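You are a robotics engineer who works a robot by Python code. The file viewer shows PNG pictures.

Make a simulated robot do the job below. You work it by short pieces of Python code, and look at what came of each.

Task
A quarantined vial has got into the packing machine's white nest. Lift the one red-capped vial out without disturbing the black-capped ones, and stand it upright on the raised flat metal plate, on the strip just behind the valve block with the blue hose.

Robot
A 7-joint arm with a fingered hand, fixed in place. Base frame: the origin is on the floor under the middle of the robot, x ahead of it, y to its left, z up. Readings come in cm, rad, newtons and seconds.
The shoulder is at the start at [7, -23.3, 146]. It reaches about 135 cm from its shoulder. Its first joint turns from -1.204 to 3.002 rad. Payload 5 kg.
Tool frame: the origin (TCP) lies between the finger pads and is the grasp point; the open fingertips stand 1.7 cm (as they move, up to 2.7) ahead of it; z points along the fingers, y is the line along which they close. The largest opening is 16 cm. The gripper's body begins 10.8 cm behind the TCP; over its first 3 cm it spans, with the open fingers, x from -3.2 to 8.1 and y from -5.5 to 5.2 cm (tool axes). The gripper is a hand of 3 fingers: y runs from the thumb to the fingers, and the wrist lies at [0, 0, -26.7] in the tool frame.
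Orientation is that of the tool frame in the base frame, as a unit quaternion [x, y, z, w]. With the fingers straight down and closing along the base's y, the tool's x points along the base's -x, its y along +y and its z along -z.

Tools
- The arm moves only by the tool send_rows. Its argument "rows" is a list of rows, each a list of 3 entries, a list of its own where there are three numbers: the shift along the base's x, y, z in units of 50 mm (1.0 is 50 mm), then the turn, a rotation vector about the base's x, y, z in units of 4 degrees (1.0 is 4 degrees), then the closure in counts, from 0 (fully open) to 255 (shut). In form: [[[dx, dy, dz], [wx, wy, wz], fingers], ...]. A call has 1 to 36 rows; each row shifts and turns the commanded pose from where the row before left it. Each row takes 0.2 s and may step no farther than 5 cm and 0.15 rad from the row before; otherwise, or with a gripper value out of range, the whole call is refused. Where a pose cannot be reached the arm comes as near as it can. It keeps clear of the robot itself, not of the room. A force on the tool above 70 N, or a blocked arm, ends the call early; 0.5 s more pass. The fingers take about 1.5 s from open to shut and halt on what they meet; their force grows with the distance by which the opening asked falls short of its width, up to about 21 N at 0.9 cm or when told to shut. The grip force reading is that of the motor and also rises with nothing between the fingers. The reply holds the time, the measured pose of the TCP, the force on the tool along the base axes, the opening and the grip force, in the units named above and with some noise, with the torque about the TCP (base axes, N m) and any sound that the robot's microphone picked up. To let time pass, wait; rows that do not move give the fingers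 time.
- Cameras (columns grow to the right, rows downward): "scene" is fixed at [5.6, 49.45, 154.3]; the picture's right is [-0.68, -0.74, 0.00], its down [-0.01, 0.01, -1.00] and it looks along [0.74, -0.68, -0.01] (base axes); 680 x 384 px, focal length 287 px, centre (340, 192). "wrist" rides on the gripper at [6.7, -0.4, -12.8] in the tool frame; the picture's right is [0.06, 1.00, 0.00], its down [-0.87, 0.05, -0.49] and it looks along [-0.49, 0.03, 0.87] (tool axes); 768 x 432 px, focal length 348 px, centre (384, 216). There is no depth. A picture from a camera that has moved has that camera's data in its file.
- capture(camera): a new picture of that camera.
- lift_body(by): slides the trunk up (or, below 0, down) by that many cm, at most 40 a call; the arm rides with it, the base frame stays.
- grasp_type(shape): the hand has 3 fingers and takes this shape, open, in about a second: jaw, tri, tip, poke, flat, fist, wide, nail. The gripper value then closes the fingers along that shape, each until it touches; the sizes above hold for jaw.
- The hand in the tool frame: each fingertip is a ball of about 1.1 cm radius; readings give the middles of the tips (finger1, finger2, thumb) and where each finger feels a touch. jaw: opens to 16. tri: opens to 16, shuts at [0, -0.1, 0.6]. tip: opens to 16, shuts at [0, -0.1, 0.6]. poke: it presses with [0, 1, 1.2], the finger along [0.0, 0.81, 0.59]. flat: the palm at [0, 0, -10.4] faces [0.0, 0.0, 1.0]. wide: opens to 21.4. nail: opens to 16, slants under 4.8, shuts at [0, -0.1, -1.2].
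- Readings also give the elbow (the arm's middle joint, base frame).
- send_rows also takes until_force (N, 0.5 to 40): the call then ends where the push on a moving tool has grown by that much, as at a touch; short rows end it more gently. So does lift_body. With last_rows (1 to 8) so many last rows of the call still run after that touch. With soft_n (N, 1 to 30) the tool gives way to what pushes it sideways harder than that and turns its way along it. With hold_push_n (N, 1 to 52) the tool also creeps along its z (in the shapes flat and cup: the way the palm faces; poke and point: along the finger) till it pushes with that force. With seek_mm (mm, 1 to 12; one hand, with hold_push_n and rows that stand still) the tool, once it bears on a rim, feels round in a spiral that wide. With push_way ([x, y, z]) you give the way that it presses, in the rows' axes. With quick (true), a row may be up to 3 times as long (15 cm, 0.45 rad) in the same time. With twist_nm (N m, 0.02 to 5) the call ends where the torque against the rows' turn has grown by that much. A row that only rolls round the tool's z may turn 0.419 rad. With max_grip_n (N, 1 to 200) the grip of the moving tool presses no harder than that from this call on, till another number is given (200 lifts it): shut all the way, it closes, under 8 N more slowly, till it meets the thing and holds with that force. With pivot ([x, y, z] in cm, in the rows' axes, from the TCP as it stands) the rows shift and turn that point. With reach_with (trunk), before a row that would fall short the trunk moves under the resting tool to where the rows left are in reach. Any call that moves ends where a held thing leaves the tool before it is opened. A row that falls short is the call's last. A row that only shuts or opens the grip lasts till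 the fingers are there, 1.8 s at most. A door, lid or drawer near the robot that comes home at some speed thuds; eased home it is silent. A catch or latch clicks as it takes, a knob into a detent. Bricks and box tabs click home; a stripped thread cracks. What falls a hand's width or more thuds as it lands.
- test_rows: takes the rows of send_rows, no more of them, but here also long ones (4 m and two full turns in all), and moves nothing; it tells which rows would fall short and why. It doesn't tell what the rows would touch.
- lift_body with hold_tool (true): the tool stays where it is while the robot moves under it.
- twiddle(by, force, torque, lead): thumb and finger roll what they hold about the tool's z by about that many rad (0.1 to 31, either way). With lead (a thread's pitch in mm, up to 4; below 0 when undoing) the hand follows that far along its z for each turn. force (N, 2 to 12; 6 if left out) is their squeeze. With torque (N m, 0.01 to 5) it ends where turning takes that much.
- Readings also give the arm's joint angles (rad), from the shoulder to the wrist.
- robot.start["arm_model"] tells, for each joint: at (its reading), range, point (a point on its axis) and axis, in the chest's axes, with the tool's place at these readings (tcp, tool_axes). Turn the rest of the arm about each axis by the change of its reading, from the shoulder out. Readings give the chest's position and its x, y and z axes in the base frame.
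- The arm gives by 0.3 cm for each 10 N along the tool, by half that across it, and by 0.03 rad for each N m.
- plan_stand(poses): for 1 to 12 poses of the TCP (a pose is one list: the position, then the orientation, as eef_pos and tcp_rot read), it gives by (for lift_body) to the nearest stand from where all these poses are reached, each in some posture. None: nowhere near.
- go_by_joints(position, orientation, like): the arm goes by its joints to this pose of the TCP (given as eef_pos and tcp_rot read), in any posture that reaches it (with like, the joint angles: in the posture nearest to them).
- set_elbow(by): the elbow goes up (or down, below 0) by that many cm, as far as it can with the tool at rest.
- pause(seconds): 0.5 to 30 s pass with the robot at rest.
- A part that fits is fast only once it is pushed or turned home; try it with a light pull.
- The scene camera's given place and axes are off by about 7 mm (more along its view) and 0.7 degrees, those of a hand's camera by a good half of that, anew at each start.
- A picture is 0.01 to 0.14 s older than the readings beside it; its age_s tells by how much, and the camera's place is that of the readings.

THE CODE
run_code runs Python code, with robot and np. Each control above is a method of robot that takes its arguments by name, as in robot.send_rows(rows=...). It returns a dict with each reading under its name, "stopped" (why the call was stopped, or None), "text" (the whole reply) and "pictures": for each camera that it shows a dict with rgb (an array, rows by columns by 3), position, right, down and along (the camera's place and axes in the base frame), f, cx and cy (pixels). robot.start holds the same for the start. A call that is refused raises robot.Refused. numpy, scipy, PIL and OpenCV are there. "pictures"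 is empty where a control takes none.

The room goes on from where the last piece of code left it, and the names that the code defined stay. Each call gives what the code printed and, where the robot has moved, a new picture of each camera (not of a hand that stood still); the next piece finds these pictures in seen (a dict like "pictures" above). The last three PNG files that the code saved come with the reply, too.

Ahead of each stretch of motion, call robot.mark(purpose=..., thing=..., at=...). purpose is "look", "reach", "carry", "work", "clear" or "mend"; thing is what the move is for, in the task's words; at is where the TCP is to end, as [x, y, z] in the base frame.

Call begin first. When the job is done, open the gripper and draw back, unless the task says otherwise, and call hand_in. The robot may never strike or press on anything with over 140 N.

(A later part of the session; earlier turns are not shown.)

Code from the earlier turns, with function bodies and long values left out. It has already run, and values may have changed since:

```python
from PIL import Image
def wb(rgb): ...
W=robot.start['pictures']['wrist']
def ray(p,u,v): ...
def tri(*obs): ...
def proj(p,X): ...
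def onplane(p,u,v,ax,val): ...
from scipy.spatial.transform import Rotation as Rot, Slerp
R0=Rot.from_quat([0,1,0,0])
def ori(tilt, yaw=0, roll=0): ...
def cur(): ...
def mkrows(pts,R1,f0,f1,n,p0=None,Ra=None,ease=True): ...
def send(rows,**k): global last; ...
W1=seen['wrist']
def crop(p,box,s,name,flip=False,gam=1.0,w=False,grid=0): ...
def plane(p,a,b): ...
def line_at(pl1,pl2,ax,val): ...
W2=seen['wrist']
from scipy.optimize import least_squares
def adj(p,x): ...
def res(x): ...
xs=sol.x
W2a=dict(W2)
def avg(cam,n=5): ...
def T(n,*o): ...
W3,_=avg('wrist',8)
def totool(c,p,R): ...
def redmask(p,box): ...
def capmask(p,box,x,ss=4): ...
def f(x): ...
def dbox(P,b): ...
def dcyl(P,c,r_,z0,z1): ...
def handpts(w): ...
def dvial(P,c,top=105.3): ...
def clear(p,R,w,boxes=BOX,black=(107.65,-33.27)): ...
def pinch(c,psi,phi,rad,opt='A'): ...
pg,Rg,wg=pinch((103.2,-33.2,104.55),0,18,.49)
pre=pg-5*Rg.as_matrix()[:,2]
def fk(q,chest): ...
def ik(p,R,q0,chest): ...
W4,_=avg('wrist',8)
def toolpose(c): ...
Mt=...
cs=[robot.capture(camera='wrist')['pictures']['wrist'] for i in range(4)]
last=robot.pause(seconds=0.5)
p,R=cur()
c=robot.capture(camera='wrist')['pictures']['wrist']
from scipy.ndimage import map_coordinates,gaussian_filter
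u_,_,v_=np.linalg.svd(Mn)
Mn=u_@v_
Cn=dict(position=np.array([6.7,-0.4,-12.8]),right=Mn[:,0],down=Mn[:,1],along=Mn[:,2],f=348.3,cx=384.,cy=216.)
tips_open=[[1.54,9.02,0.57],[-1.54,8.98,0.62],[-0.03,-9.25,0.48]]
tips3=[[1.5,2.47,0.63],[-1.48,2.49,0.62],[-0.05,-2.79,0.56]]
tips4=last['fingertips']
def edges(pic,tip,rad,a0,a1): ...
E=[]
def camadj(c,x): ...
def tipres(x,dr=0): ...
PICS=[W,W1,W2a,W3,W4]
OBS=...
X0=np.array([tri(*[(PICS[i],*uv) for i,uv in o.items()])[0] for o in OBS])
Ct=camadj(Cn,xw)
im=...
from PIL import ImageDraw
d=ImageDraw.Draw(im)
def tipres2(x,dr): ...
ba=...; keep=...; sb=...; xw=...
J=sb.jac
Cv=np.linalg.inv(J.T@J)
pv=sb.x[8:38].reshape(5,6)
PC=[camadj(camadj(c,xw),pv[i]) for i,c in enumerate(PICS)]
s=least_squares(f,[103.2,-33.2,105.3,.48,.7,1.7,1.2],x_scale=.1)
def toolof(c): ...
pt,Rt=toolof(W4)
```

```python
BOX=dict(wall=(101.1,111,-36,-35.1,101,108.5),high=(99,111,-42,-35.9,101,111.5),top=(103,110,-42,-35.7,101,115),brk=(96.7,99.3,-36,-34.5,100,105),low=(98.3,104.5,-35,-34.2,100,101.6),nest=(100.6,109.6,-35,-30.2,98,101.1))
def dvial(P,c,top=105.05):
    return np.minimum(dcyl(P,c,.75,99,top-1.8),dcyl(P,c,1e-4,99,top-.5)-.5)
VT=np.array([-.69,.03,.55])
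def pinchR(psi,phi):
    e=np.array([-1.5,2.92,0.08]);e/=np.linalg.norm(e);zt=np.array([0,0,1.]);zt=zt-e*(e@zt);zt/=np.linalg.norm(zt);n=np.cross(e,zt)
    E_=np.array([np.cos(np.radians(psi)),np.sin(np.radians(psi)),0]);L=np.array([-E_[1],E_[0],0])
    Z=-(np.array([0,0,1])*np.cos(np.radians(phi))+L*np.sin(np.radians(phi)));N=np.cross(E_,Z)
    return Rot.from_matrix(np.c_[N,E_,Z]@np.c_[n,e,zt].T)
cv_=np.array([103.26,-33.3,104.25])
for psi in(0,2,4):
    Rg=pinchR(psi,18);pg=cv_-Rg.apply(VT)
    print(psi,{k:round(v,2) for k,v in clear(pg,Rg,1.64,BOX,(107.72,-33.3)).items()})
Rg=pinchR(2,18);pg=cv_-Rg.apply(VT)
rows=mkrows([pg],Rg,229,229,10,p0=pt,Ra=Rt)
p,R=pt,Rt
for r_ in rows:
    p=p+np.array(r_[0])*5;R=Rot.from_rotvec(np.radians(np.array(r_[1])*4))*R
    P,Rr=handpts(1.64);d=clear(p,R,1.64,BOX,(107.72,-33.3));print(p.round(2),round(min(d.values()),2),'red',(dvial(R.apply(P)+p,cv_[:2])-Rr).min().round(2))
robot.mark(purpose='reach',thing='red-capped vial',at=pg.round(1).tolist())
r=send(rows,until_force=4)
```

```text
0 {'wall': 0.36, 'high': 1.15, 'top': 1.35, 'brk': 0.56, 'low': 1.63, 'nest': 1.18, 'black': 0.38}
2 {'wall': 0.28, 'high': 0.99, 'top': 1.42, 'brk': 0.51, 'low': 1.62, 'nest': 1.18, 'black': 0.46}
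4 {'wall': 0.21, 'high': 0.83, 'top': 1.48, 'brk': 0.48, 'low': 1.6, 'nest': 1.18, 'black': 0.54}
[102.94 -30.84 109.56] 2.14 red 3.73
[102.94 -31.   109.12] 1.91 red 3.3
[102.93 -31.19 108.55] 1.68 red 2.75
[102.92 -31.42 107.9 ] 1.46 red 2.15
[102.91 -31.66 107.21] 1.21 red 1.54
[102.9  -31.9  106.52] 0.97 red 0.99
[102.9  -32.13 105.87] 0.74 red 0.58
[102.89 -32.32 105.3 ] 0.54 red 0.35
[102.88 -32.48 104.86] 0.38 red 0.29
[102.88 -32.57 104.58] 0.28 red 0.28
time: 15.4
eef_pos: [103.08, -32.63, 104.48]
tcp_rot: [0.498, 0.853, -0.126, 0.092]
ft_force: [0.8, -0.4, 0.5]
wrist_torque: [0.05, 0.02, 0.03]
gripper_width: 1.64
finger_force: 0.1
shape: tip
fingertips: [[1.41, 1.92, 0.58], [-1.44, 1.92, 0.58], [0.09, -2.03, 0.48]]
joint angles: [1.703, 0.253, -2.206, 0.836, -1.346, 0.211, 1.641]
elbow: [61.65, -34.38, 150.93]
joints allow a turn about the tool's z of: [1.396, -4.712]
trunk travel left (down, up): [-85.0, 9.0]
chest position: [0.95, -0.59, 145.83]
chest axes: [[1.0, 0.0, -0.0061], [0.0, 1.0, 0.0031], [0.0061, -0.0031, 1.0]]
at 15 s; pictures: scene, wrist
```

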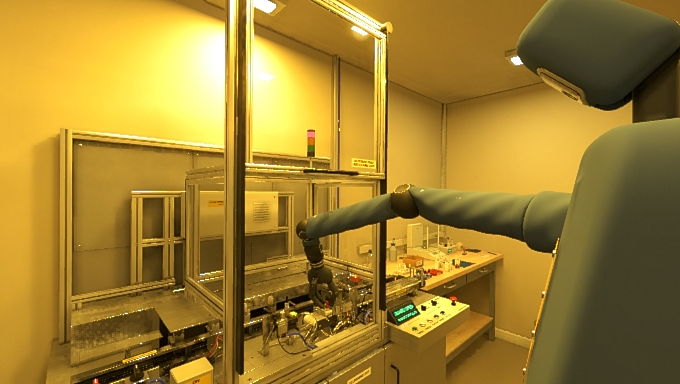

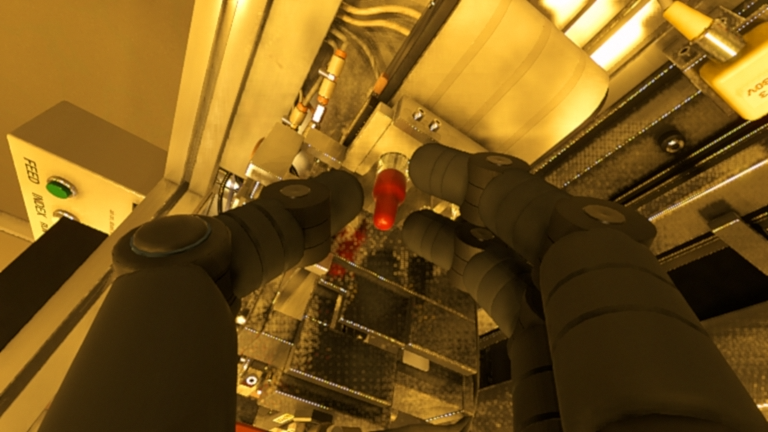

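```python
W5,_=avg('wrist',8);P5=camadj(W5,xw);pt,Rt=toolof(W5);print(pt,pg,(Rt*Rg.inv()).as_rotvec())
views=[(P5,(366,162,412,236))]
s=least_squares(lambda x:f(np.r_[x,.52,.72,1.86,1.05]),[103.26,-33.3,105.05],x_scale=.1);print('single',s.x.round(2),s.cost)
views=[(PC[2],(290,158,314,194)),(PC[3],(279,117,308,158)),(PC[4],(368,132,402,183)),(P5,(366,162,412,236))]
s=least_squares(f,[103.26,-33.3,105.05,.5,.7,1.8,1.1],x_scale=.1);print(s.x.round(2),s.cost)
views=views[2:]
s2=least_squares(f,s.x,x_scale=.1);print(s2.x.round(2),s2.cost)
for z in(104.25,):print('in tool',Rt.inv().apply(np.r_[s2.x[:2],z]-pt),Rt.inv().apply(np.r_[s.x[:2],z]-pt))
box=(320,130,460,270);k=9
im=Image.fromarray((255*(W5['rgb']/255.)**.6).astype(np.uint8)).crop(box).resize((140*k,140*k),Image.BICUBIC);d=ImageDraw.Draw(im)
Ct=camadj(Cn,xw)
def circ(t,rad,col):
    t=np.array(t);n=t-Ct['position'];n/=np.linalg.norm(n);a=np.cross(n,[0,1,0]);a/=np.linalg.norm(a);b=np.cross(n,a)
    d.line([tuple((proj(Ct,t+rad*(a*np.cos(q_)+b*np.sin(q_)))-box[:2])*k) for q_ in np.linspace(0,6.3,50)],fill=col)
for t,rad in zip(last['fingertips'],(1.1,1.1,1.2)):circ(t,rad,'blue')
circ([-1.45,1.43,.58],1.1,'cyan');circ([.05,-1.53,.5],1.2,'cyan');circ(VT,.5,'lime');circ(VT+Rt.inv().apply([0,0,.3]),.5,'white')
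im.save('a.png')
```

```text
[102.92600387 -32.68695103 104.3645439 ] [102.87919205 -32.57483524 104.57957757] [-0.00105398  0.0048808   0.00017875]
single [103.23 -33.22 104.98] 18.16011013741771
[103.27 -33.33 104.96   0.5    0.72   1.96   1.  ] 53.77037664344249
[103.38 -33.6  104.66   0.52   0.74   2.07   1.  ] 35.131446918302174
in tool [-0.948303   -0.01917715  0.40628794] [-0.6640493   0.01385288  0.3170242 ]
at 15 s; pictures: a.png
```

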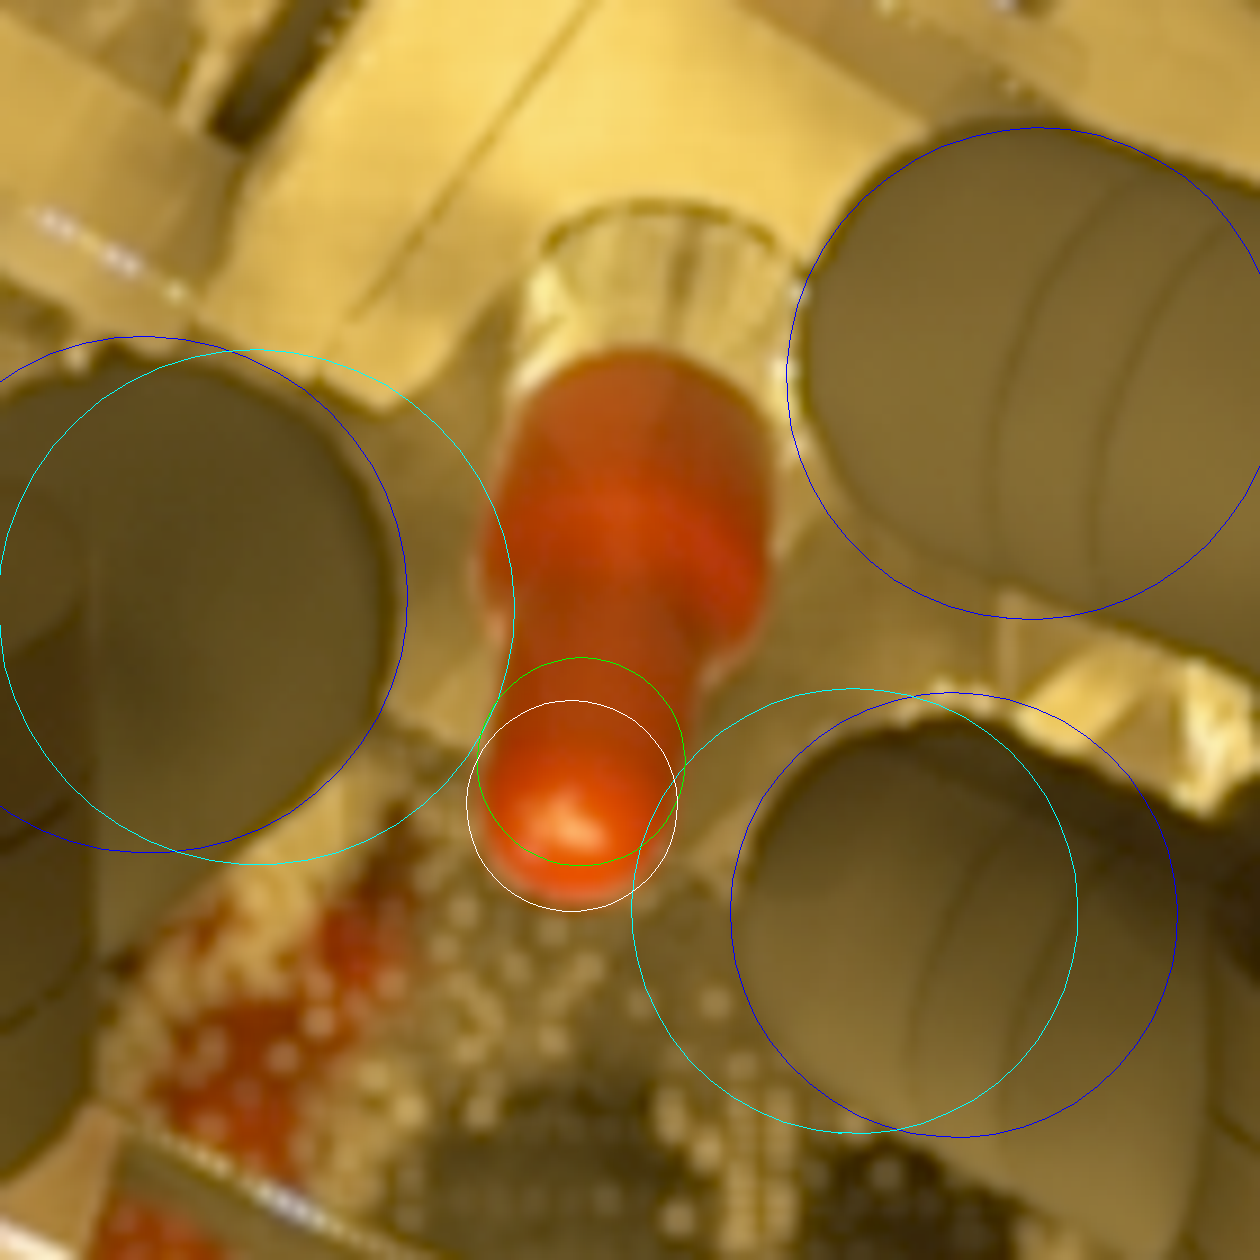

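```python
robot.mark(purpose='reach',thing='red-capped vial',at=pg.round(1).tolist())
r=send([[[0,0,0],[0,0,0],255]]*3,max_grip_n=5)
W6,_=avg('wrist',4)
crop(W6,(320,130,460,270),8,'a.png',gam=.6,grid=10)
```

```text
time: 16.7
eef_pos: [103.06, -32.62, 104.51]
tcp_rot: [0.499, 0.853, -0.126, 0.092]
ft_force: [-0.9, 0.9, -0.3]
mean force: [0.04, -0.16, 0.03]
wrist_torque: [-0.03, 0.03, -0.03]
gripper_width: 0.0
finger_force: 4.9
shape: tip
fingertips: [[1.48, 0.82, 0.56], [-1.55, 1.33, 0.72], [-0.07, -0.87, 0.48]]
touch: [-, [-0.94, 0.74, 0.63], [-0.36, -0.03, 0.66]]
joint angles: [1.703, 0.253, -2.206, 0.836, -1.346, 0.209, 1.641]
elbow: [62.04, -34.29, 150.95]
joints allow a turn about the tool's z of: [1.396, -4.712]
trunk travel left (down, up): [-85.0, 9.0]
chest position: [0.93, -0.58, 145.83]
chest axes: [[1.0, 0.0, -0.006], [0.0, 1.0, 0.0031], [0.006, -0.0031, 1.0]]
at 17 s; pictures: scene, wrist, a.png
```

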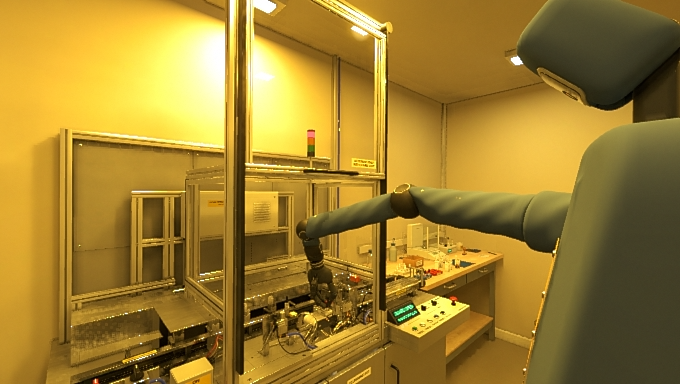

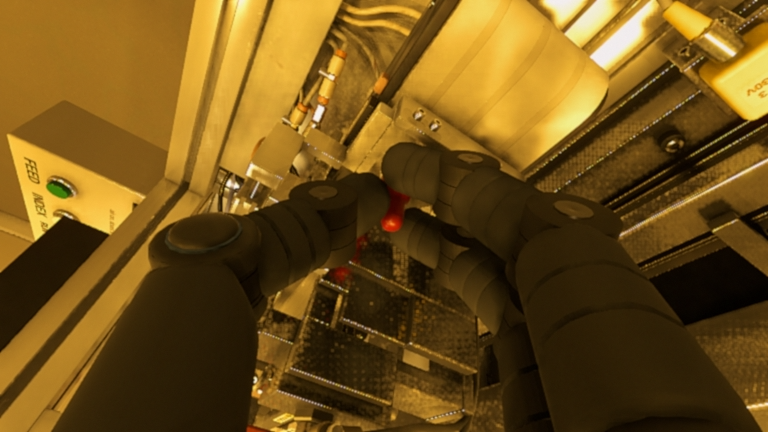

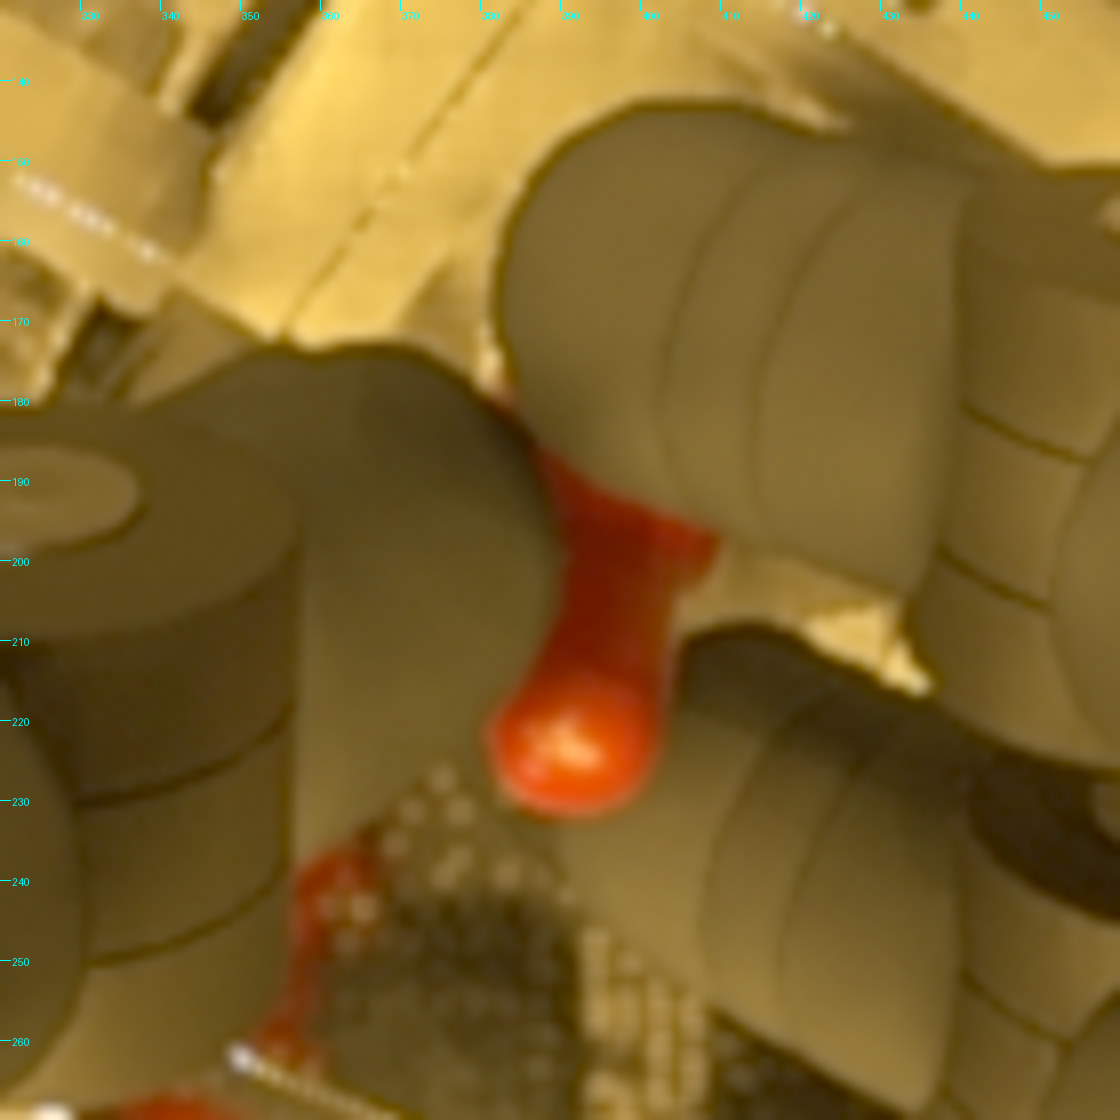

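```python
p,R=cur()
tgt=p+[-0.15,0.1,4.2]
rows=mkrows([tgt],R,255,255,9)
robot.mark(purpose='carry',thing='red-capped vial',at=tgt.round(1).tolist())
r=send(rows,until_force=5)
W7,_=avg('wrist',4);S7,_=avg('scene',6);S7=adj(S7,xs)
crop(W7,(320,90,480,270),6,'a.png',gam=.6,grid=10)
crop(S7,(300,270,350,325),18,'b.png',gam=.7,grid=5)
```

```text
time: 19.1
eef_pos: [102.88, -32.62, 108.66]
tcp_rot: [0.498, 0.853, -0.125, 0.092]
ft_force: [-0.1, -0.3, 0.5]
wrist_torque: [0.03, -0.01, -0.02]
gripper_width: 0.0
finger_force: 5.1
shape: tip
fingertips: [[1.48, 0.82, 0.56], [-1.56, 0.82, 0.56], [-0.04, -0.57, 0.4]]
joint angles: [1.752, 0.258, -2.21, 0.864, -1.375, 0.23, 1.641]
elbow: [61.84, -34.58, 153.93]
joints allow a turn about the tool's z of: [1.396, -4.712]
trunk travel left (down, up): [-85.0, 9.0]
chest position: [0.97, -0.41, 146.2]
chest axes: [[1.0, 0.0, -0.006], [0.0, 1.0, 0.0031], [0.006, -0.0031, 1.0]]
at 19 s; pictures: scene, wrist, a.png, b.png
```

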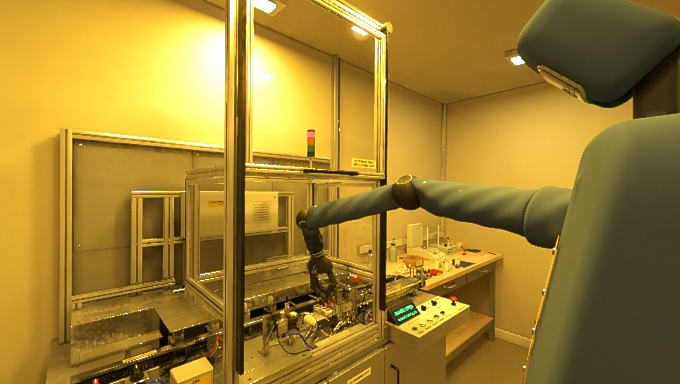

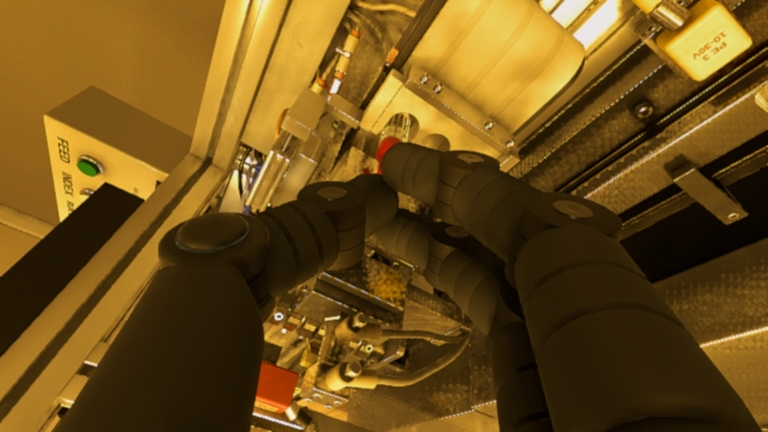

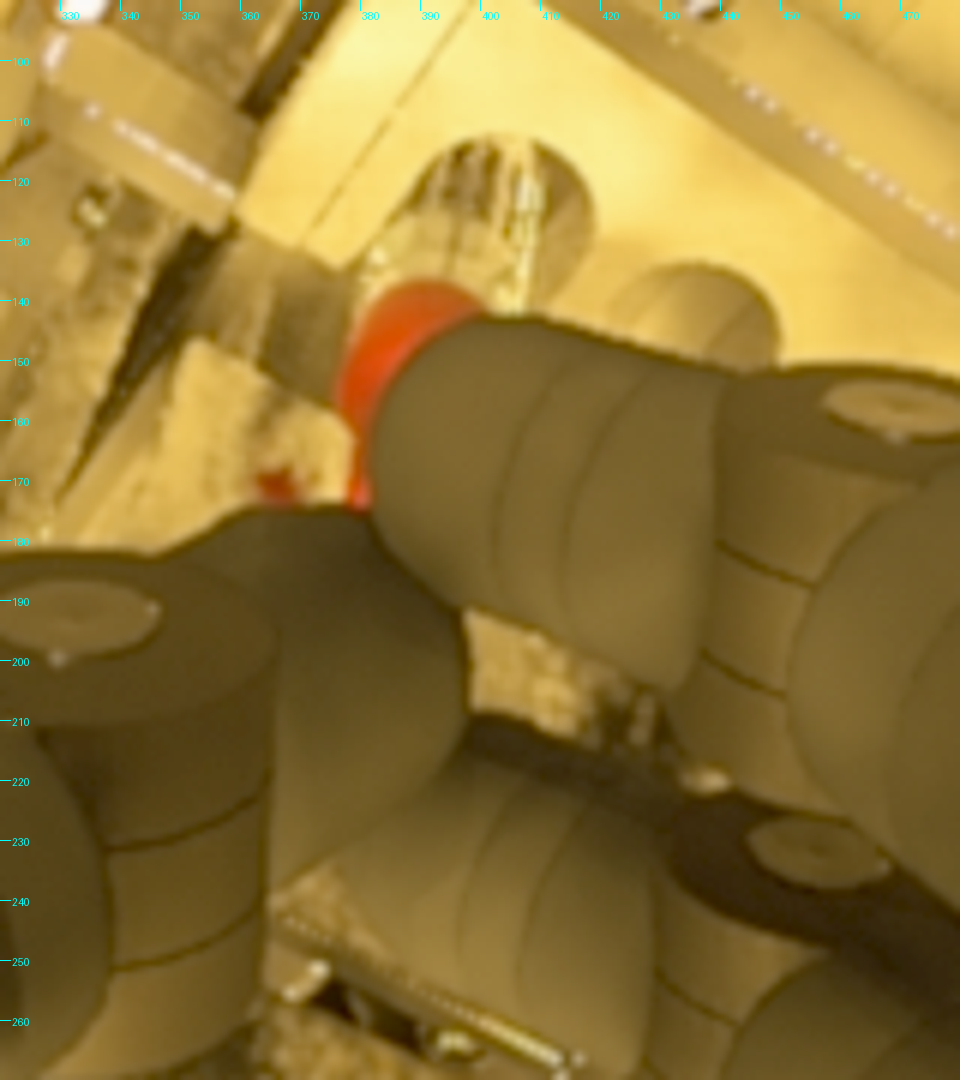

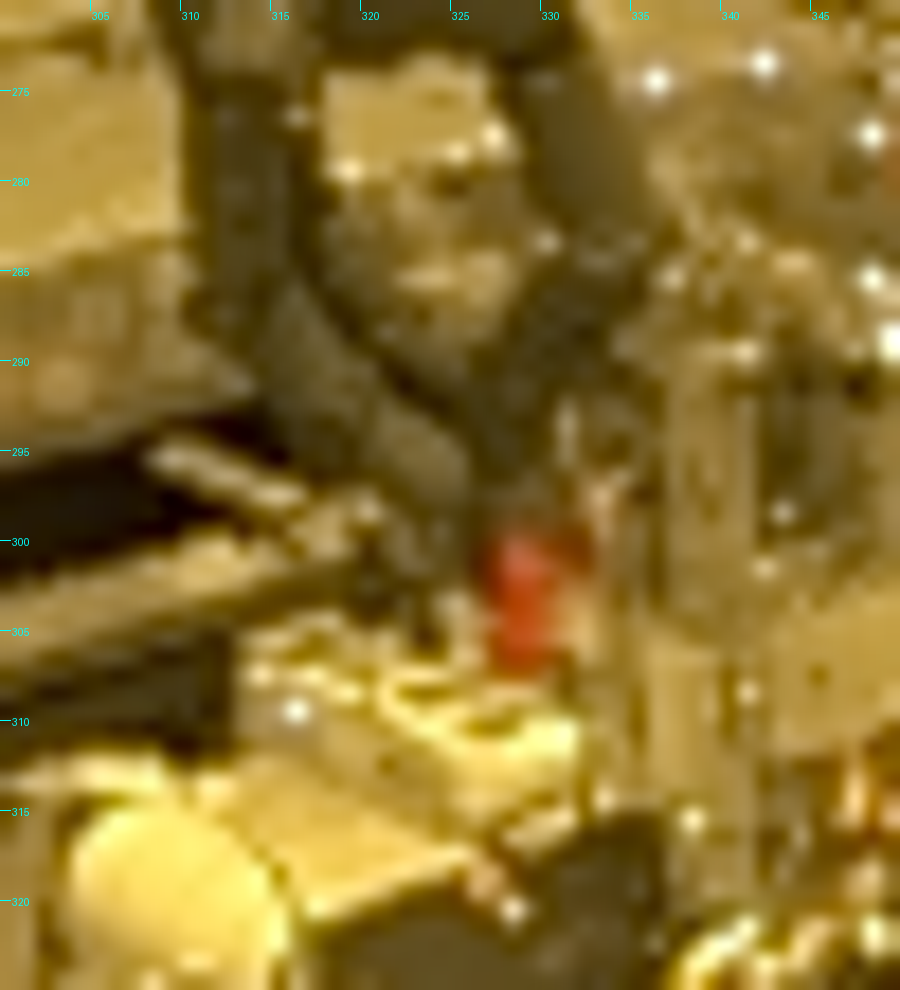

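```python
robot.mark(purpose='mend',thing='red-capped vial',at=tgt.round(1).tolist())
r=send([[[0,0,0],[0,0,0],222]]*2)
W8,_=avg('wrist',8);S8,_=avg('scene',8);S8=adj(S8,xs);P8=camadj(W8,xw)
crop(W8,(330,90,470,240),7.5,'a.png',gam=.7,grid=10,flip=True)
views=[(P8,(370,130,410,190)),(S8,(325,297,331,311))]
s=least_squares(lambda x:f(np.r_[x,.5,.72,1.9,1.05]),[103.1,-34.2,105.05],x_scale=.1);print(s.x.round(2),s.cost)
views=views[:1]
s=least_squares(lambda x:f(np.r_[x,105.0,.5,.72,1.9,1.05]),[103.1,-34.2],x_scale=.1);print(s.x.round(2),s.cost)
```

```text
time: 20.2
eef_pos: [102.89, -32.63, 108.63]
tcp_rot: [0.498, 0.853, -0.125, 0.092]
ft_force: [-0.3, -0.2, -0.5]
mean force: [0.19, -0.05, -0.02]
wrist_torque: [0.0, -0.01, 0.05]
gripper_width: 2.11
finger_force: 0.0
shape: tip
fingertips: [[1.51, 2.13, 0.54], [-1.47, 2.01, 0.56], [0.07, -2.17, 0.49]]
joint angles: [1.751, 0.258, -2.21, 0.864, -1.375, 0.23, 1.641]
elbow: [61.84, -34.58, 153.93]
joints allow a turn about the tool's z of: [1.396, -4.712]
trunk travel left (down, up): [-85.0, 9.0]
chest position: [0.98, -0.4, 146.2]
chest axes: [[1.0, 0.0, -0.0061], [0.0, 1.0, 0.0031], [0.0061, -0.0031, 1.0]]
[103.14 -34.06 105.41] 54.19405691561993
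[103.25 -34.33] 54.40905914085924
at 20 s; pictures: scene, wrist, a.png
```

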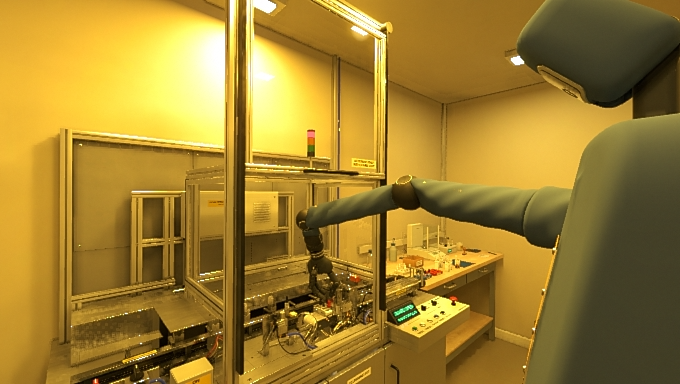

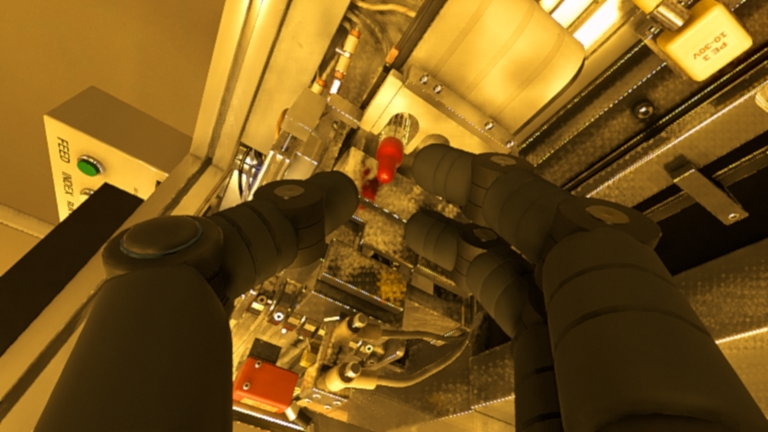

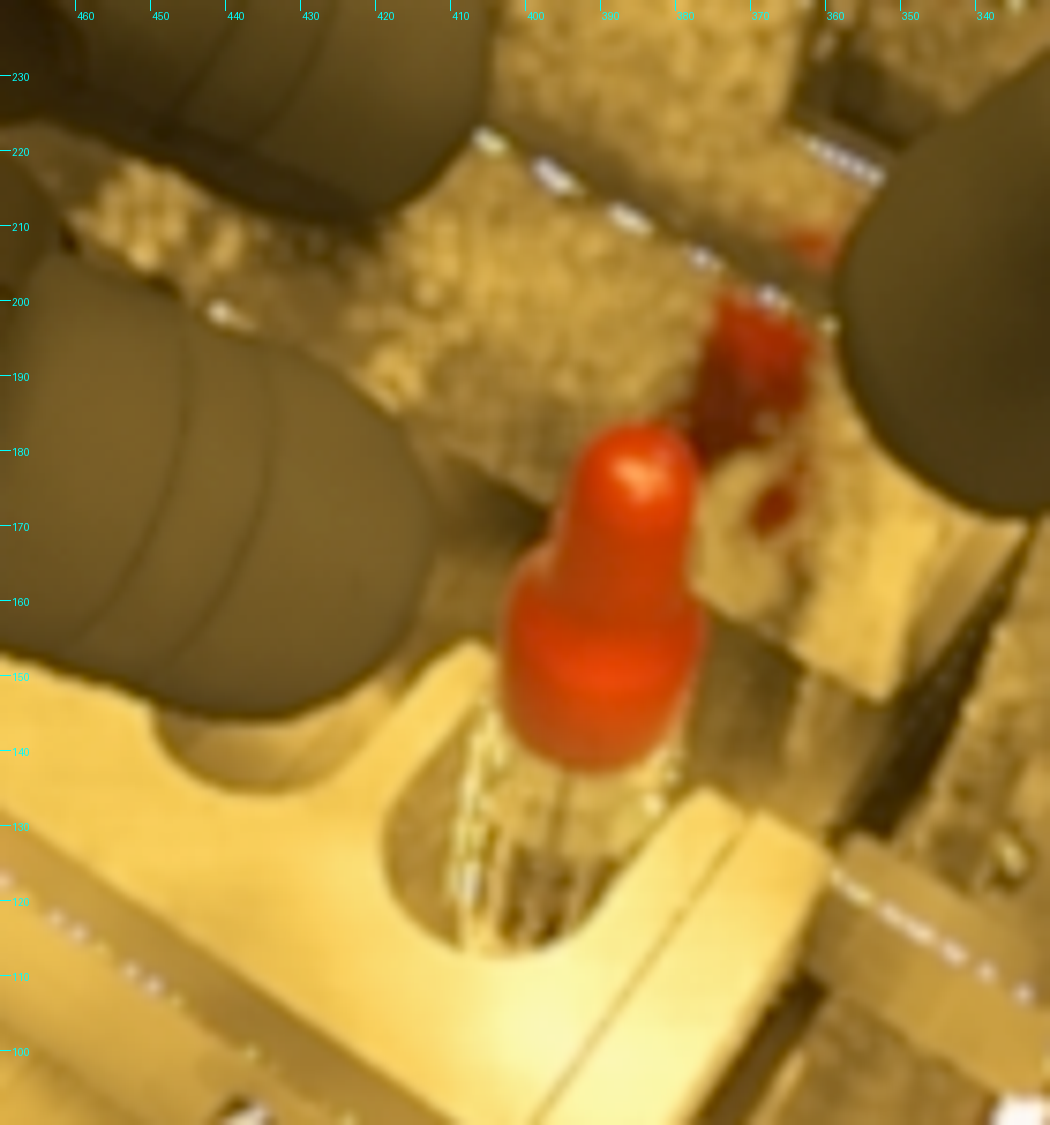

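```python
crop(W5,(230,110,500,432),4,'a.png',gam=.5,grid=10,flip=True)
crop(W8,(260,70,480,370),4.3,'b.png',gam=.7,grid=10,flip=True)
crop(W4,(260,70,480,370),4.3,'c.png',gam=.7,grid=10,flip=True)
print(P5['position'],P8['position'],PC[4]['position'])
```

```text
[ 98.99414521 -23.57021882 114.60728454] [ 98.92426186 -23.48008963 118.87711892] [ 99.24228488 -21.53256869 120.07575361]
at 20 s; pictures: a.png, b.png, c.png
```

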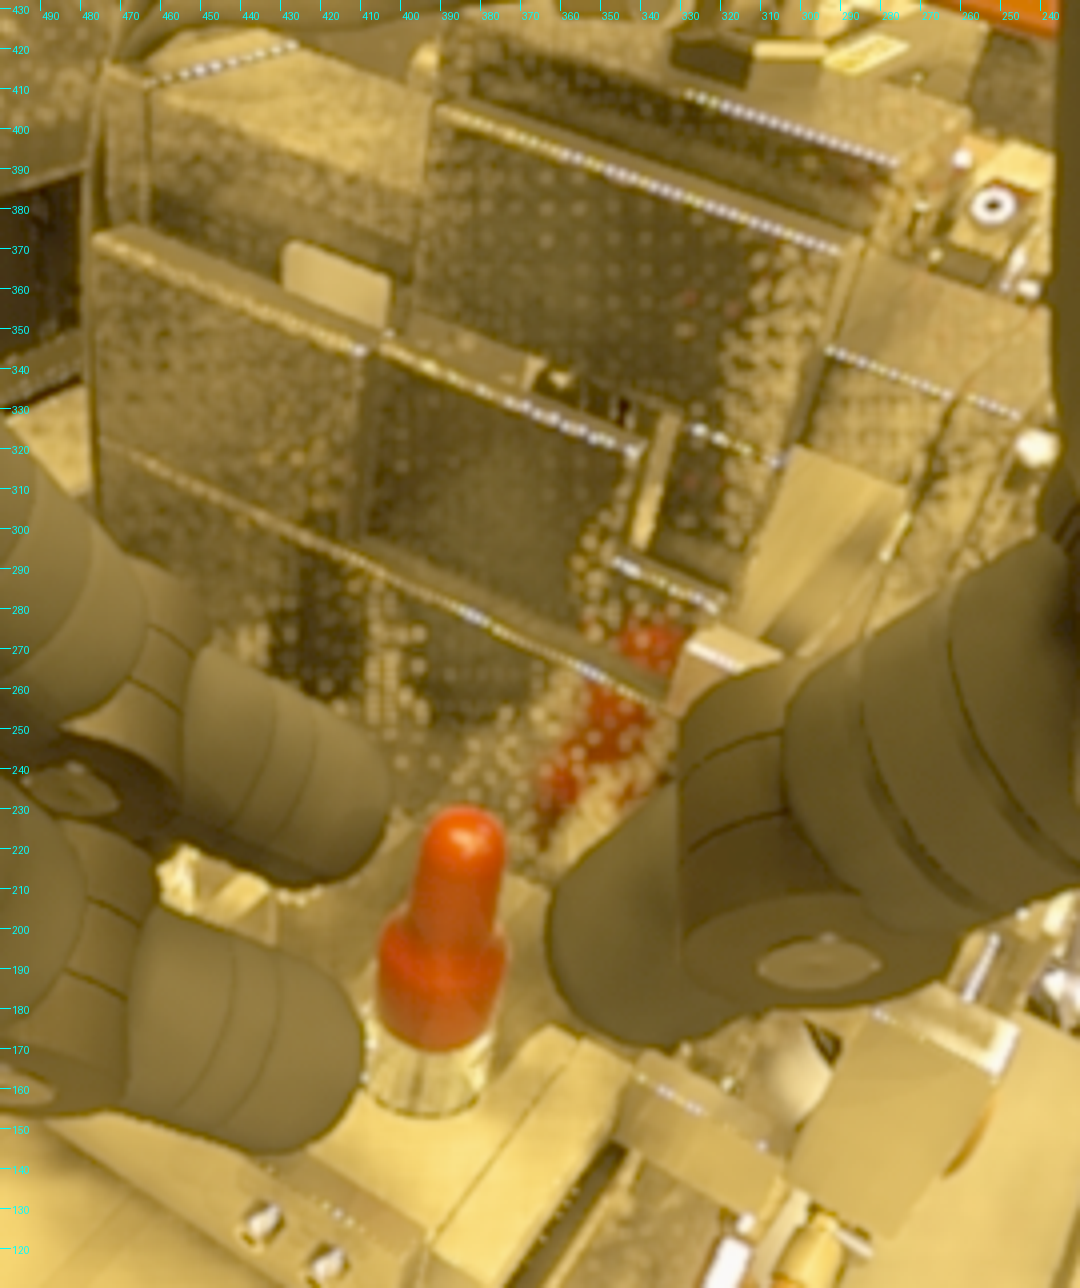

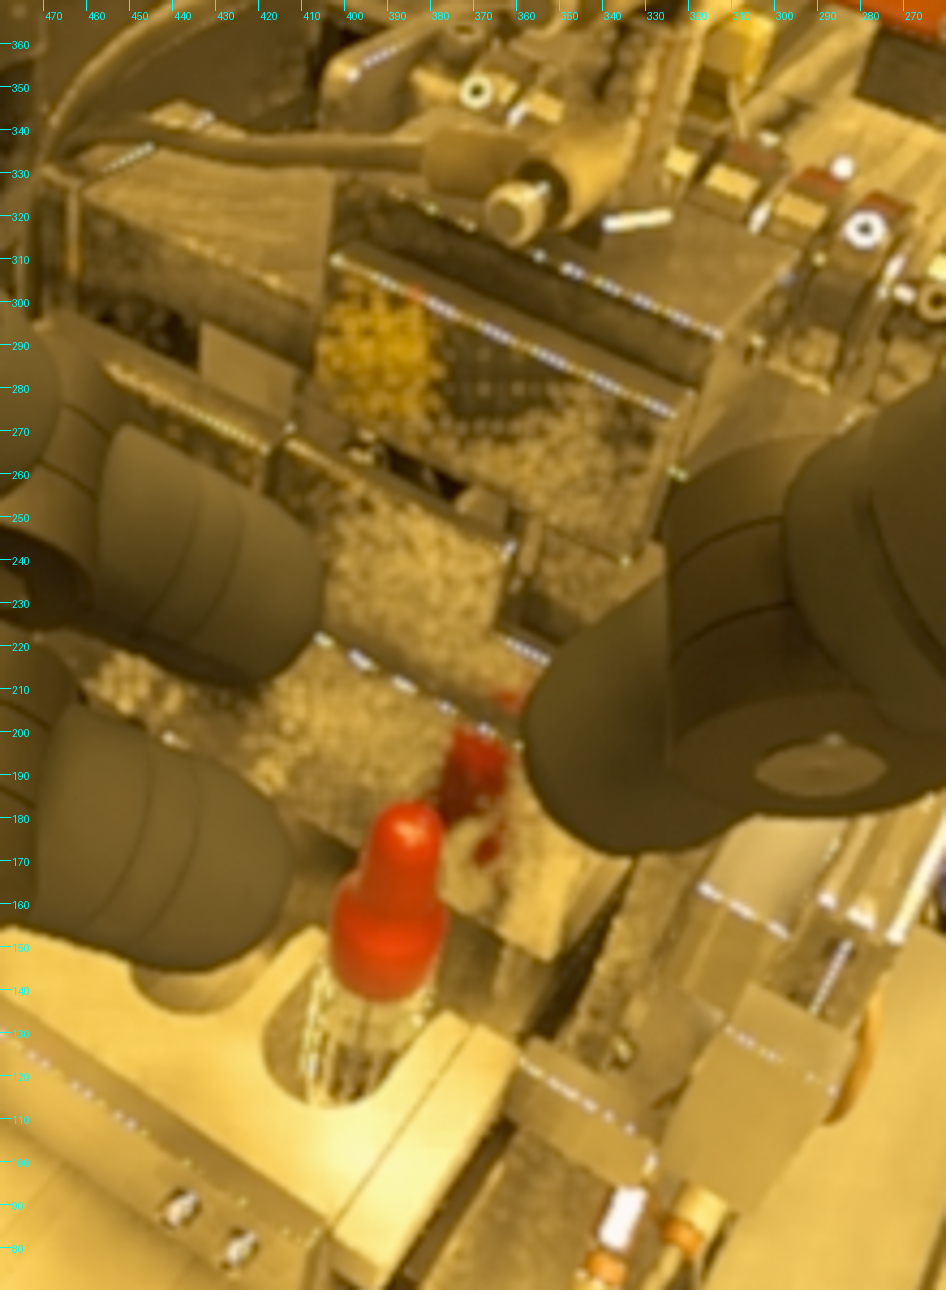

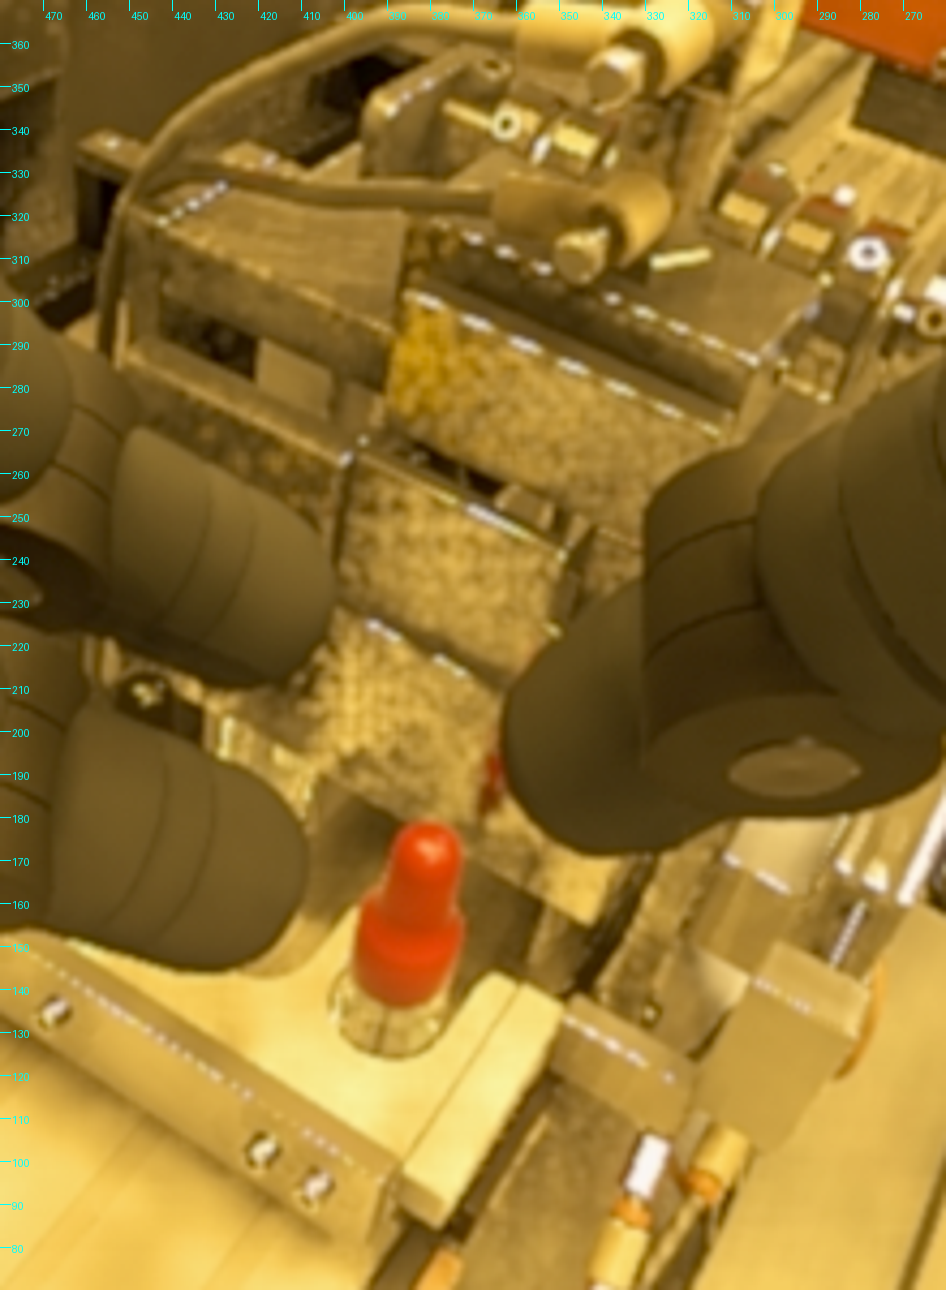

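```python
P4=PC[4];P3=PC[3];P2=PC[2]
T('upper front',(P5,342,319),(P8,362,243),(P4,349.5,241),(P3,245.3,178.7))
T('upper front',(P5,342,319),(P8,362,243))
T('seam',(P5,410,344.5),(P8,418,265),(P4,400,263.5),(P2,274,229.5))
T('second back',(P5,390,404),(P8,402,310),(P4,386,301.5))
T('second front',(P5,289,368.5),(P8,322,273.5),(P4,311,268))
T('step',(P5,347,292),(P8,364,222),(P4,353,224.5))
T('back top',(P5,476,371),(P2,287.5,261))
T('washer',(P5,252,380.5),(P8,279,317),(P4,278,311.5))
T('post',(P5,328,270),(P3,252,143.5),(P2,272,183.7))
T('low corner',(P8,353,147),(P4,343,155),(P3,266,110))
for n,a,b in [('ledge',plane(P5,(334,256),(470,319)),plane(P8,(359,196),(406,222))),('ledge',plane(P5,(334,256),(470,319)),plane(P4,(375,215),(394,225))),('bottom',plane(P8,(353,147),(411,180)),plane(P4,(343,155),(405,190))),('upper',plane(P5,(342,319),(476,371)),plane(P8,(362,243),(455,284)))]:
    print(n,[line_at(a,b,0,x) for x in(102,105)])
print('slot',[onplane(P8,u,v,2,100.75) for u,v in[(403,113),(419,126),(386,120),(376,135),(407,154.5),(369,131.5),(359,125)]])
print('nest corner',tri((P8,394,71),(P4,377,86))[0],tri((P8,402.5,79),(P4,385.5,97.5),(P5,393,119))[0],tri((P8,376,135),(P4,366,144),(P5,362,175))[0])
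```

```text
upper front [103.47 -35.8  108.12] [0.08, 0.03, 0.06, 0.08]
upper front [103.62 -36.2  107.81] [0.0, 0.0]
seam [106.62 -35.58 108.04] [0.05, 0.07, 0.07, 0.08]
second back [106.57 -36.51 110.17] [0.01, 0.01, 0.01]
second front [102.16 -36.39 110.29] [0.05, 0.06, 0.1]
step [103.39 -35.95 106.73] [0.05, 0.04, 0.04]
back top [109.61 -34.4  109.12] [0.73, 0.73]
washer [102.89 -46.67 108.14] [0.01, 0.07, 0.07]
post [102.07 -35.55 106.14] [0.28, 0.16, 0.15]
low corner [101.29 -35.28 102.52] [0.03, 0.04, 0.02]
ledge [array([102.  , -35.49, 105.65]), array([105.  , -35.65, 105.45])]
ledge [array([102.  , -35.78, 105.43]), array([105.  , -35.94, 105.24])]
bottom [array([102. , -34.9, 103. ]), array([105.  , -34.03, 104.07])]
upper [array([102.  , -36.38, 107.78]), array([105.  , -36.04, 107.84])]
slot [array([102.81, -32.71, 100.75]), array([104.02, -32.84, 100.75]), array([102.26, -33.67, 100.75]), array([102.3 , -34.89, 100.75]), array([104.6 , -34.9 , 100.75]), array([101.84, -34.95, 100.75]), array([101.13, -34.93, 100.75])]
nest corner [100.92 -30.61 101.66] [101.59 -30.79 101.57] [102.42 -35.39 100.  ]
at 20 s; pictures: none, as the robot has not moved
```

```python
Ct=camadj(Cn,xw)
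for n,(f1,f2,th,fp,tp) in dict(shut=((469,158),(456,231.5),(332,193),(572,210),(205,231)),w164=((499,160),(482,234),(294.5,190.5),(604,214),(170,236)),w318=((514.5,161.5),(496,236),(275.5,191),(621,218),(145,240))).items():
    print(n,onplane(Ct,*f1,0,2.72),onplane(Ct,*f2,0,-.28),onplane(Ct,*th,0,1.25),onplane(Ct,*fp,0,2.9),onplane(Ct,*tp,0,1.65))
def handpts(w):
    k=(w-1.64)
    out=[]
    for x in (1.5,-1.5):
        J=np.array([[x,1.92+.5*k,.58],[x,3.85+.33*k,-1.85-.02*k],[x,5.2+.22*k,-5.7],[x,3.6,-11]]);out.append((J,[1.05,1.15,1.35,1.5]))
    J=np.array([[0,-2.03-.5*k,.5],[0,-3.15-.38*k,-2.1],[0,-5.25-.35*k,-5.85],[0,-3.8,-11]]);out.append((J,[1.1,1.25,1.55,1.7]))
    P=[];Rr=[]
    for J,r_ in out:
        for i in range(3):
            for t in np.linspace(0,1,8):P.append(J[i]*(1-t)+J[i+1]*t);Rr.append(r_[i]*(1-t)+r_[i+1]*t)
    for x in(-.7,.7):
        for y in(-3,0,3):
            for z in(-13,-16):P.append([x,y,z]);Rr.append(2.8)
    for y in(-1.9,1.1):
        for x in (4.5,6.6):
            for z in (-12.3,-14.5):P.append([x,y,z]);Rr.append(1.6)
    return np.array(P),np.array(Rr)
BOX=dict(wall=(101.3,111,-37,-35.35,102.5,105.6),post=(101.3,102.5,-37,-35.35,102.5,106.3),upper=(102.2,111,-37,-35.65,105,108.2),second=(102,111,-38,-36.3,101,110.4),high=(99,102.2,-42,-36.2,101,110.5),top=(104,108,-42,-35.9,110.5,115),brk=(96.7,99.3,-36,-34.5,100,104.8),low=(98.9,101.2,-35.2,-34.5,100,101.4),nest=(100.9,109.6,-35,-30.2,98,100.9))
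BL=(107.72,-33.3)
HP={}
def clear(p,R,w,boxes=None,black=BL):
    boxes=boxes or BOX
    if w not in HP:HP[w]=handpts(w)
    P,Rr=HP[w];P=R.apply(P)+p
    d={k:float((dbox(P,b)-Rr).min()) for k,b in boxes.items()}
    if black:d['black']=float((dvial(P,black)-Rr).min())
    return d
def orient(az,ly,lx):
    # tool y at azimuth az; wrist leaning ly deg to the left (+y) and lx deg to the robot (-x)
    return Rot.from_euler('y',-lx,degrees=True)*Rot.from_euler('x',-ly,degrees=True)*Rot.from_euler('z',az-90,degrees=True)*R0
res_=[]
for az in range(-180,180,5):
    for ly in(0,5,10,15,20,25):
        for lx in(-15,-10,-5,0,5,10,15):
            R_=orient(az,ly,lx);p_=np.array([103.27,-33.3,102.75])-R_.apply([0,.35,.55])
            d=clear(p_,R_,1.2);k=min(d,key=d.get);res_.append((round(d[k],2),az,ly,lx,k,round(d['black'],2)))
res_.sort(reverse=True)
for r_ in res_[:14]:print(r_)
print([r_ for r_ in res_ if r_[2]<=10 and abs(r_[3])<=10][:8])
print('drag')
res_=[]
for psi in(-10,-5,0,5,10):
    for phi in(15,22,30,38):
        R_=pinchR(psi,phi);p_=np.array([103.25,-34.25,104.2])-R_.apply([-.75,0,.55])
        d=clear(p_,R_,1.2);print(psi,phi,[(k,round(v,2)) for k,v in sorted(d.items(),key=lambda a:a[1])[:4]])
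```

```text
shut [ 2.72  2.69 -1.31] [-0.28  2.76 -1.21] [ 1.25 -1.93 -1.66] [ 2.9   4.34 -5.22] [ 1.65 -4.67 -5.16]
w164 [ 2.72  3.73 -1.32] [-0.28  3.76 -1.28] [ 1.25 -3.24 -1.64] [ 2.9   5.07 -5.34] [ 1.65 -5.37 -5.47]
w318 [ 2.72  4.24 -1.37] [-0.28  4.28 -1.37] [ 1.25 -3.86 -1.77] [ 2.9   5.39 -5.49] [ 1.65 -5.84 -5.7 ]
(0.11, 155, 20, 0, 'black', 0.11)
(0.09, 20, 25, 10, 'black', 0.09)
(0.08, 160, 15, 15, 'wall', 0.77)
(0.08, 160, 15, 10, 'wall', 0.53)
(0.08, 160, 15, 5, 'wall', 0.26)
(0.08, 155, 15, 15, 'wall', 0.93)
(0.08, 155, 15, 10, 'wall', 0.7)
(0.08, 155, 15, 5, 'wall', 0.44)
(0.08, 155, 15, 0, 'wall', 0.16)
(0.07, 160, 20, 5, 'nest', 0.24)
(0.06, 160, 10, 10, 'wall', 0.55)
(0.06, 160, 10, 5, 'wall', 0.3)
(0.06, 155, 20, 5, 'nest', 0.41)
(0.03, 160, 10, 15, 'brk', 0.78)
[(0.06, 160, 10, 10, 'wall', 0.55), (0.06, 160, 10, 5, 'wall', 0.3), (-0.11, 155, 10, 10, 'upper', 0.73), (-0.12, 165, 10, 5, 'brk', 0.14), (-0.13, 155, 10, 5, 'upper', 0.49), (-0.18, 165, 10, 10, 'brk', 0.4), (-0.19, 160, 5, 10, 'upper', 0.58), (-0.2, 155, 10, 0, 'upper', 0.22)]
drag
-10 15 [('wall', -0.16), ('black', 0.1), ('post', 0.19), ('upper', 0.39)]
-10 22 [('wall', -0.17), ('black', -0.06), ('post', 0.19), ('upper', 0.39)]
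-10 30 [('black', -0.25), ('wall', -0.17), ('post', 0.2), ('upper', 0.4)]
-10 38 [('black', -0.41), ('wall', -0.18), ('post', 0.22), ('upper', 0.4)]
-5 15 [('wall', -0.0), ('post', 0.02), ('black', 0.12), ('brk', 0.5)]
-5 22 [('wall', -0.0), ('black', 0.01), ('post', 0.02), ('upper', 0.53)]
-5 30 [('black', -0.09), ('wall', -0.01), ('post', 0.03), ('upper', 0.53)]
-5 38 [('black', -0.17), ('wall', -0.02), ('post', 0.05), ('nest', 0.53)]
0 15 [('wall', -0.15), ('post', -0.15), ('black', 0.21), ('brk', 0.47)]
0 22 [('wall', -0.15), ('post', -0.15), ('black', 0.14), ('brk', 0.49)]
0 30 [('wall', -0.14), ('post', -0.14), ('black', 0.09), ('brk', 0.52)]
0 38 [('wall', -0.12), ('post', -0.12), ('black', 0.05), ('nest', 0.53)]
5 15 [('wall', -0.32), ('post', -0.32), ('high', 0.12), ('black', 0.34)]
5 22 [('wall', -0.32), ('post', -0.32), ('black', 0.32), ('upper', 0.47)]
5 30 [('wall', -0.31), ('post', -0.31), ('black', 0.31), ('brk', 0.47)]
5 38 [('wall', -0.29), ('post', -0.29), ('black', 0.31), ('brk', 0.47)]
10 15 [('wall', -0.51), ('post', -0.51), ('high', -0.29), ('upper', 0.28)]
10 22 [('wall', -0.48), ('post', -0.48), ('upper', 0.32), ('high', 0.37)]
10 30 [('wall', -0.47), ('post', -0.47), ('upper', 0.35), ('high', 0.38)]
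10 38 [('wall', -0.46), ('post', -0.46), ('upper', 0.35), ('high', 0.39)]
at 20 s; pictures: none, as the robot has not moved
```

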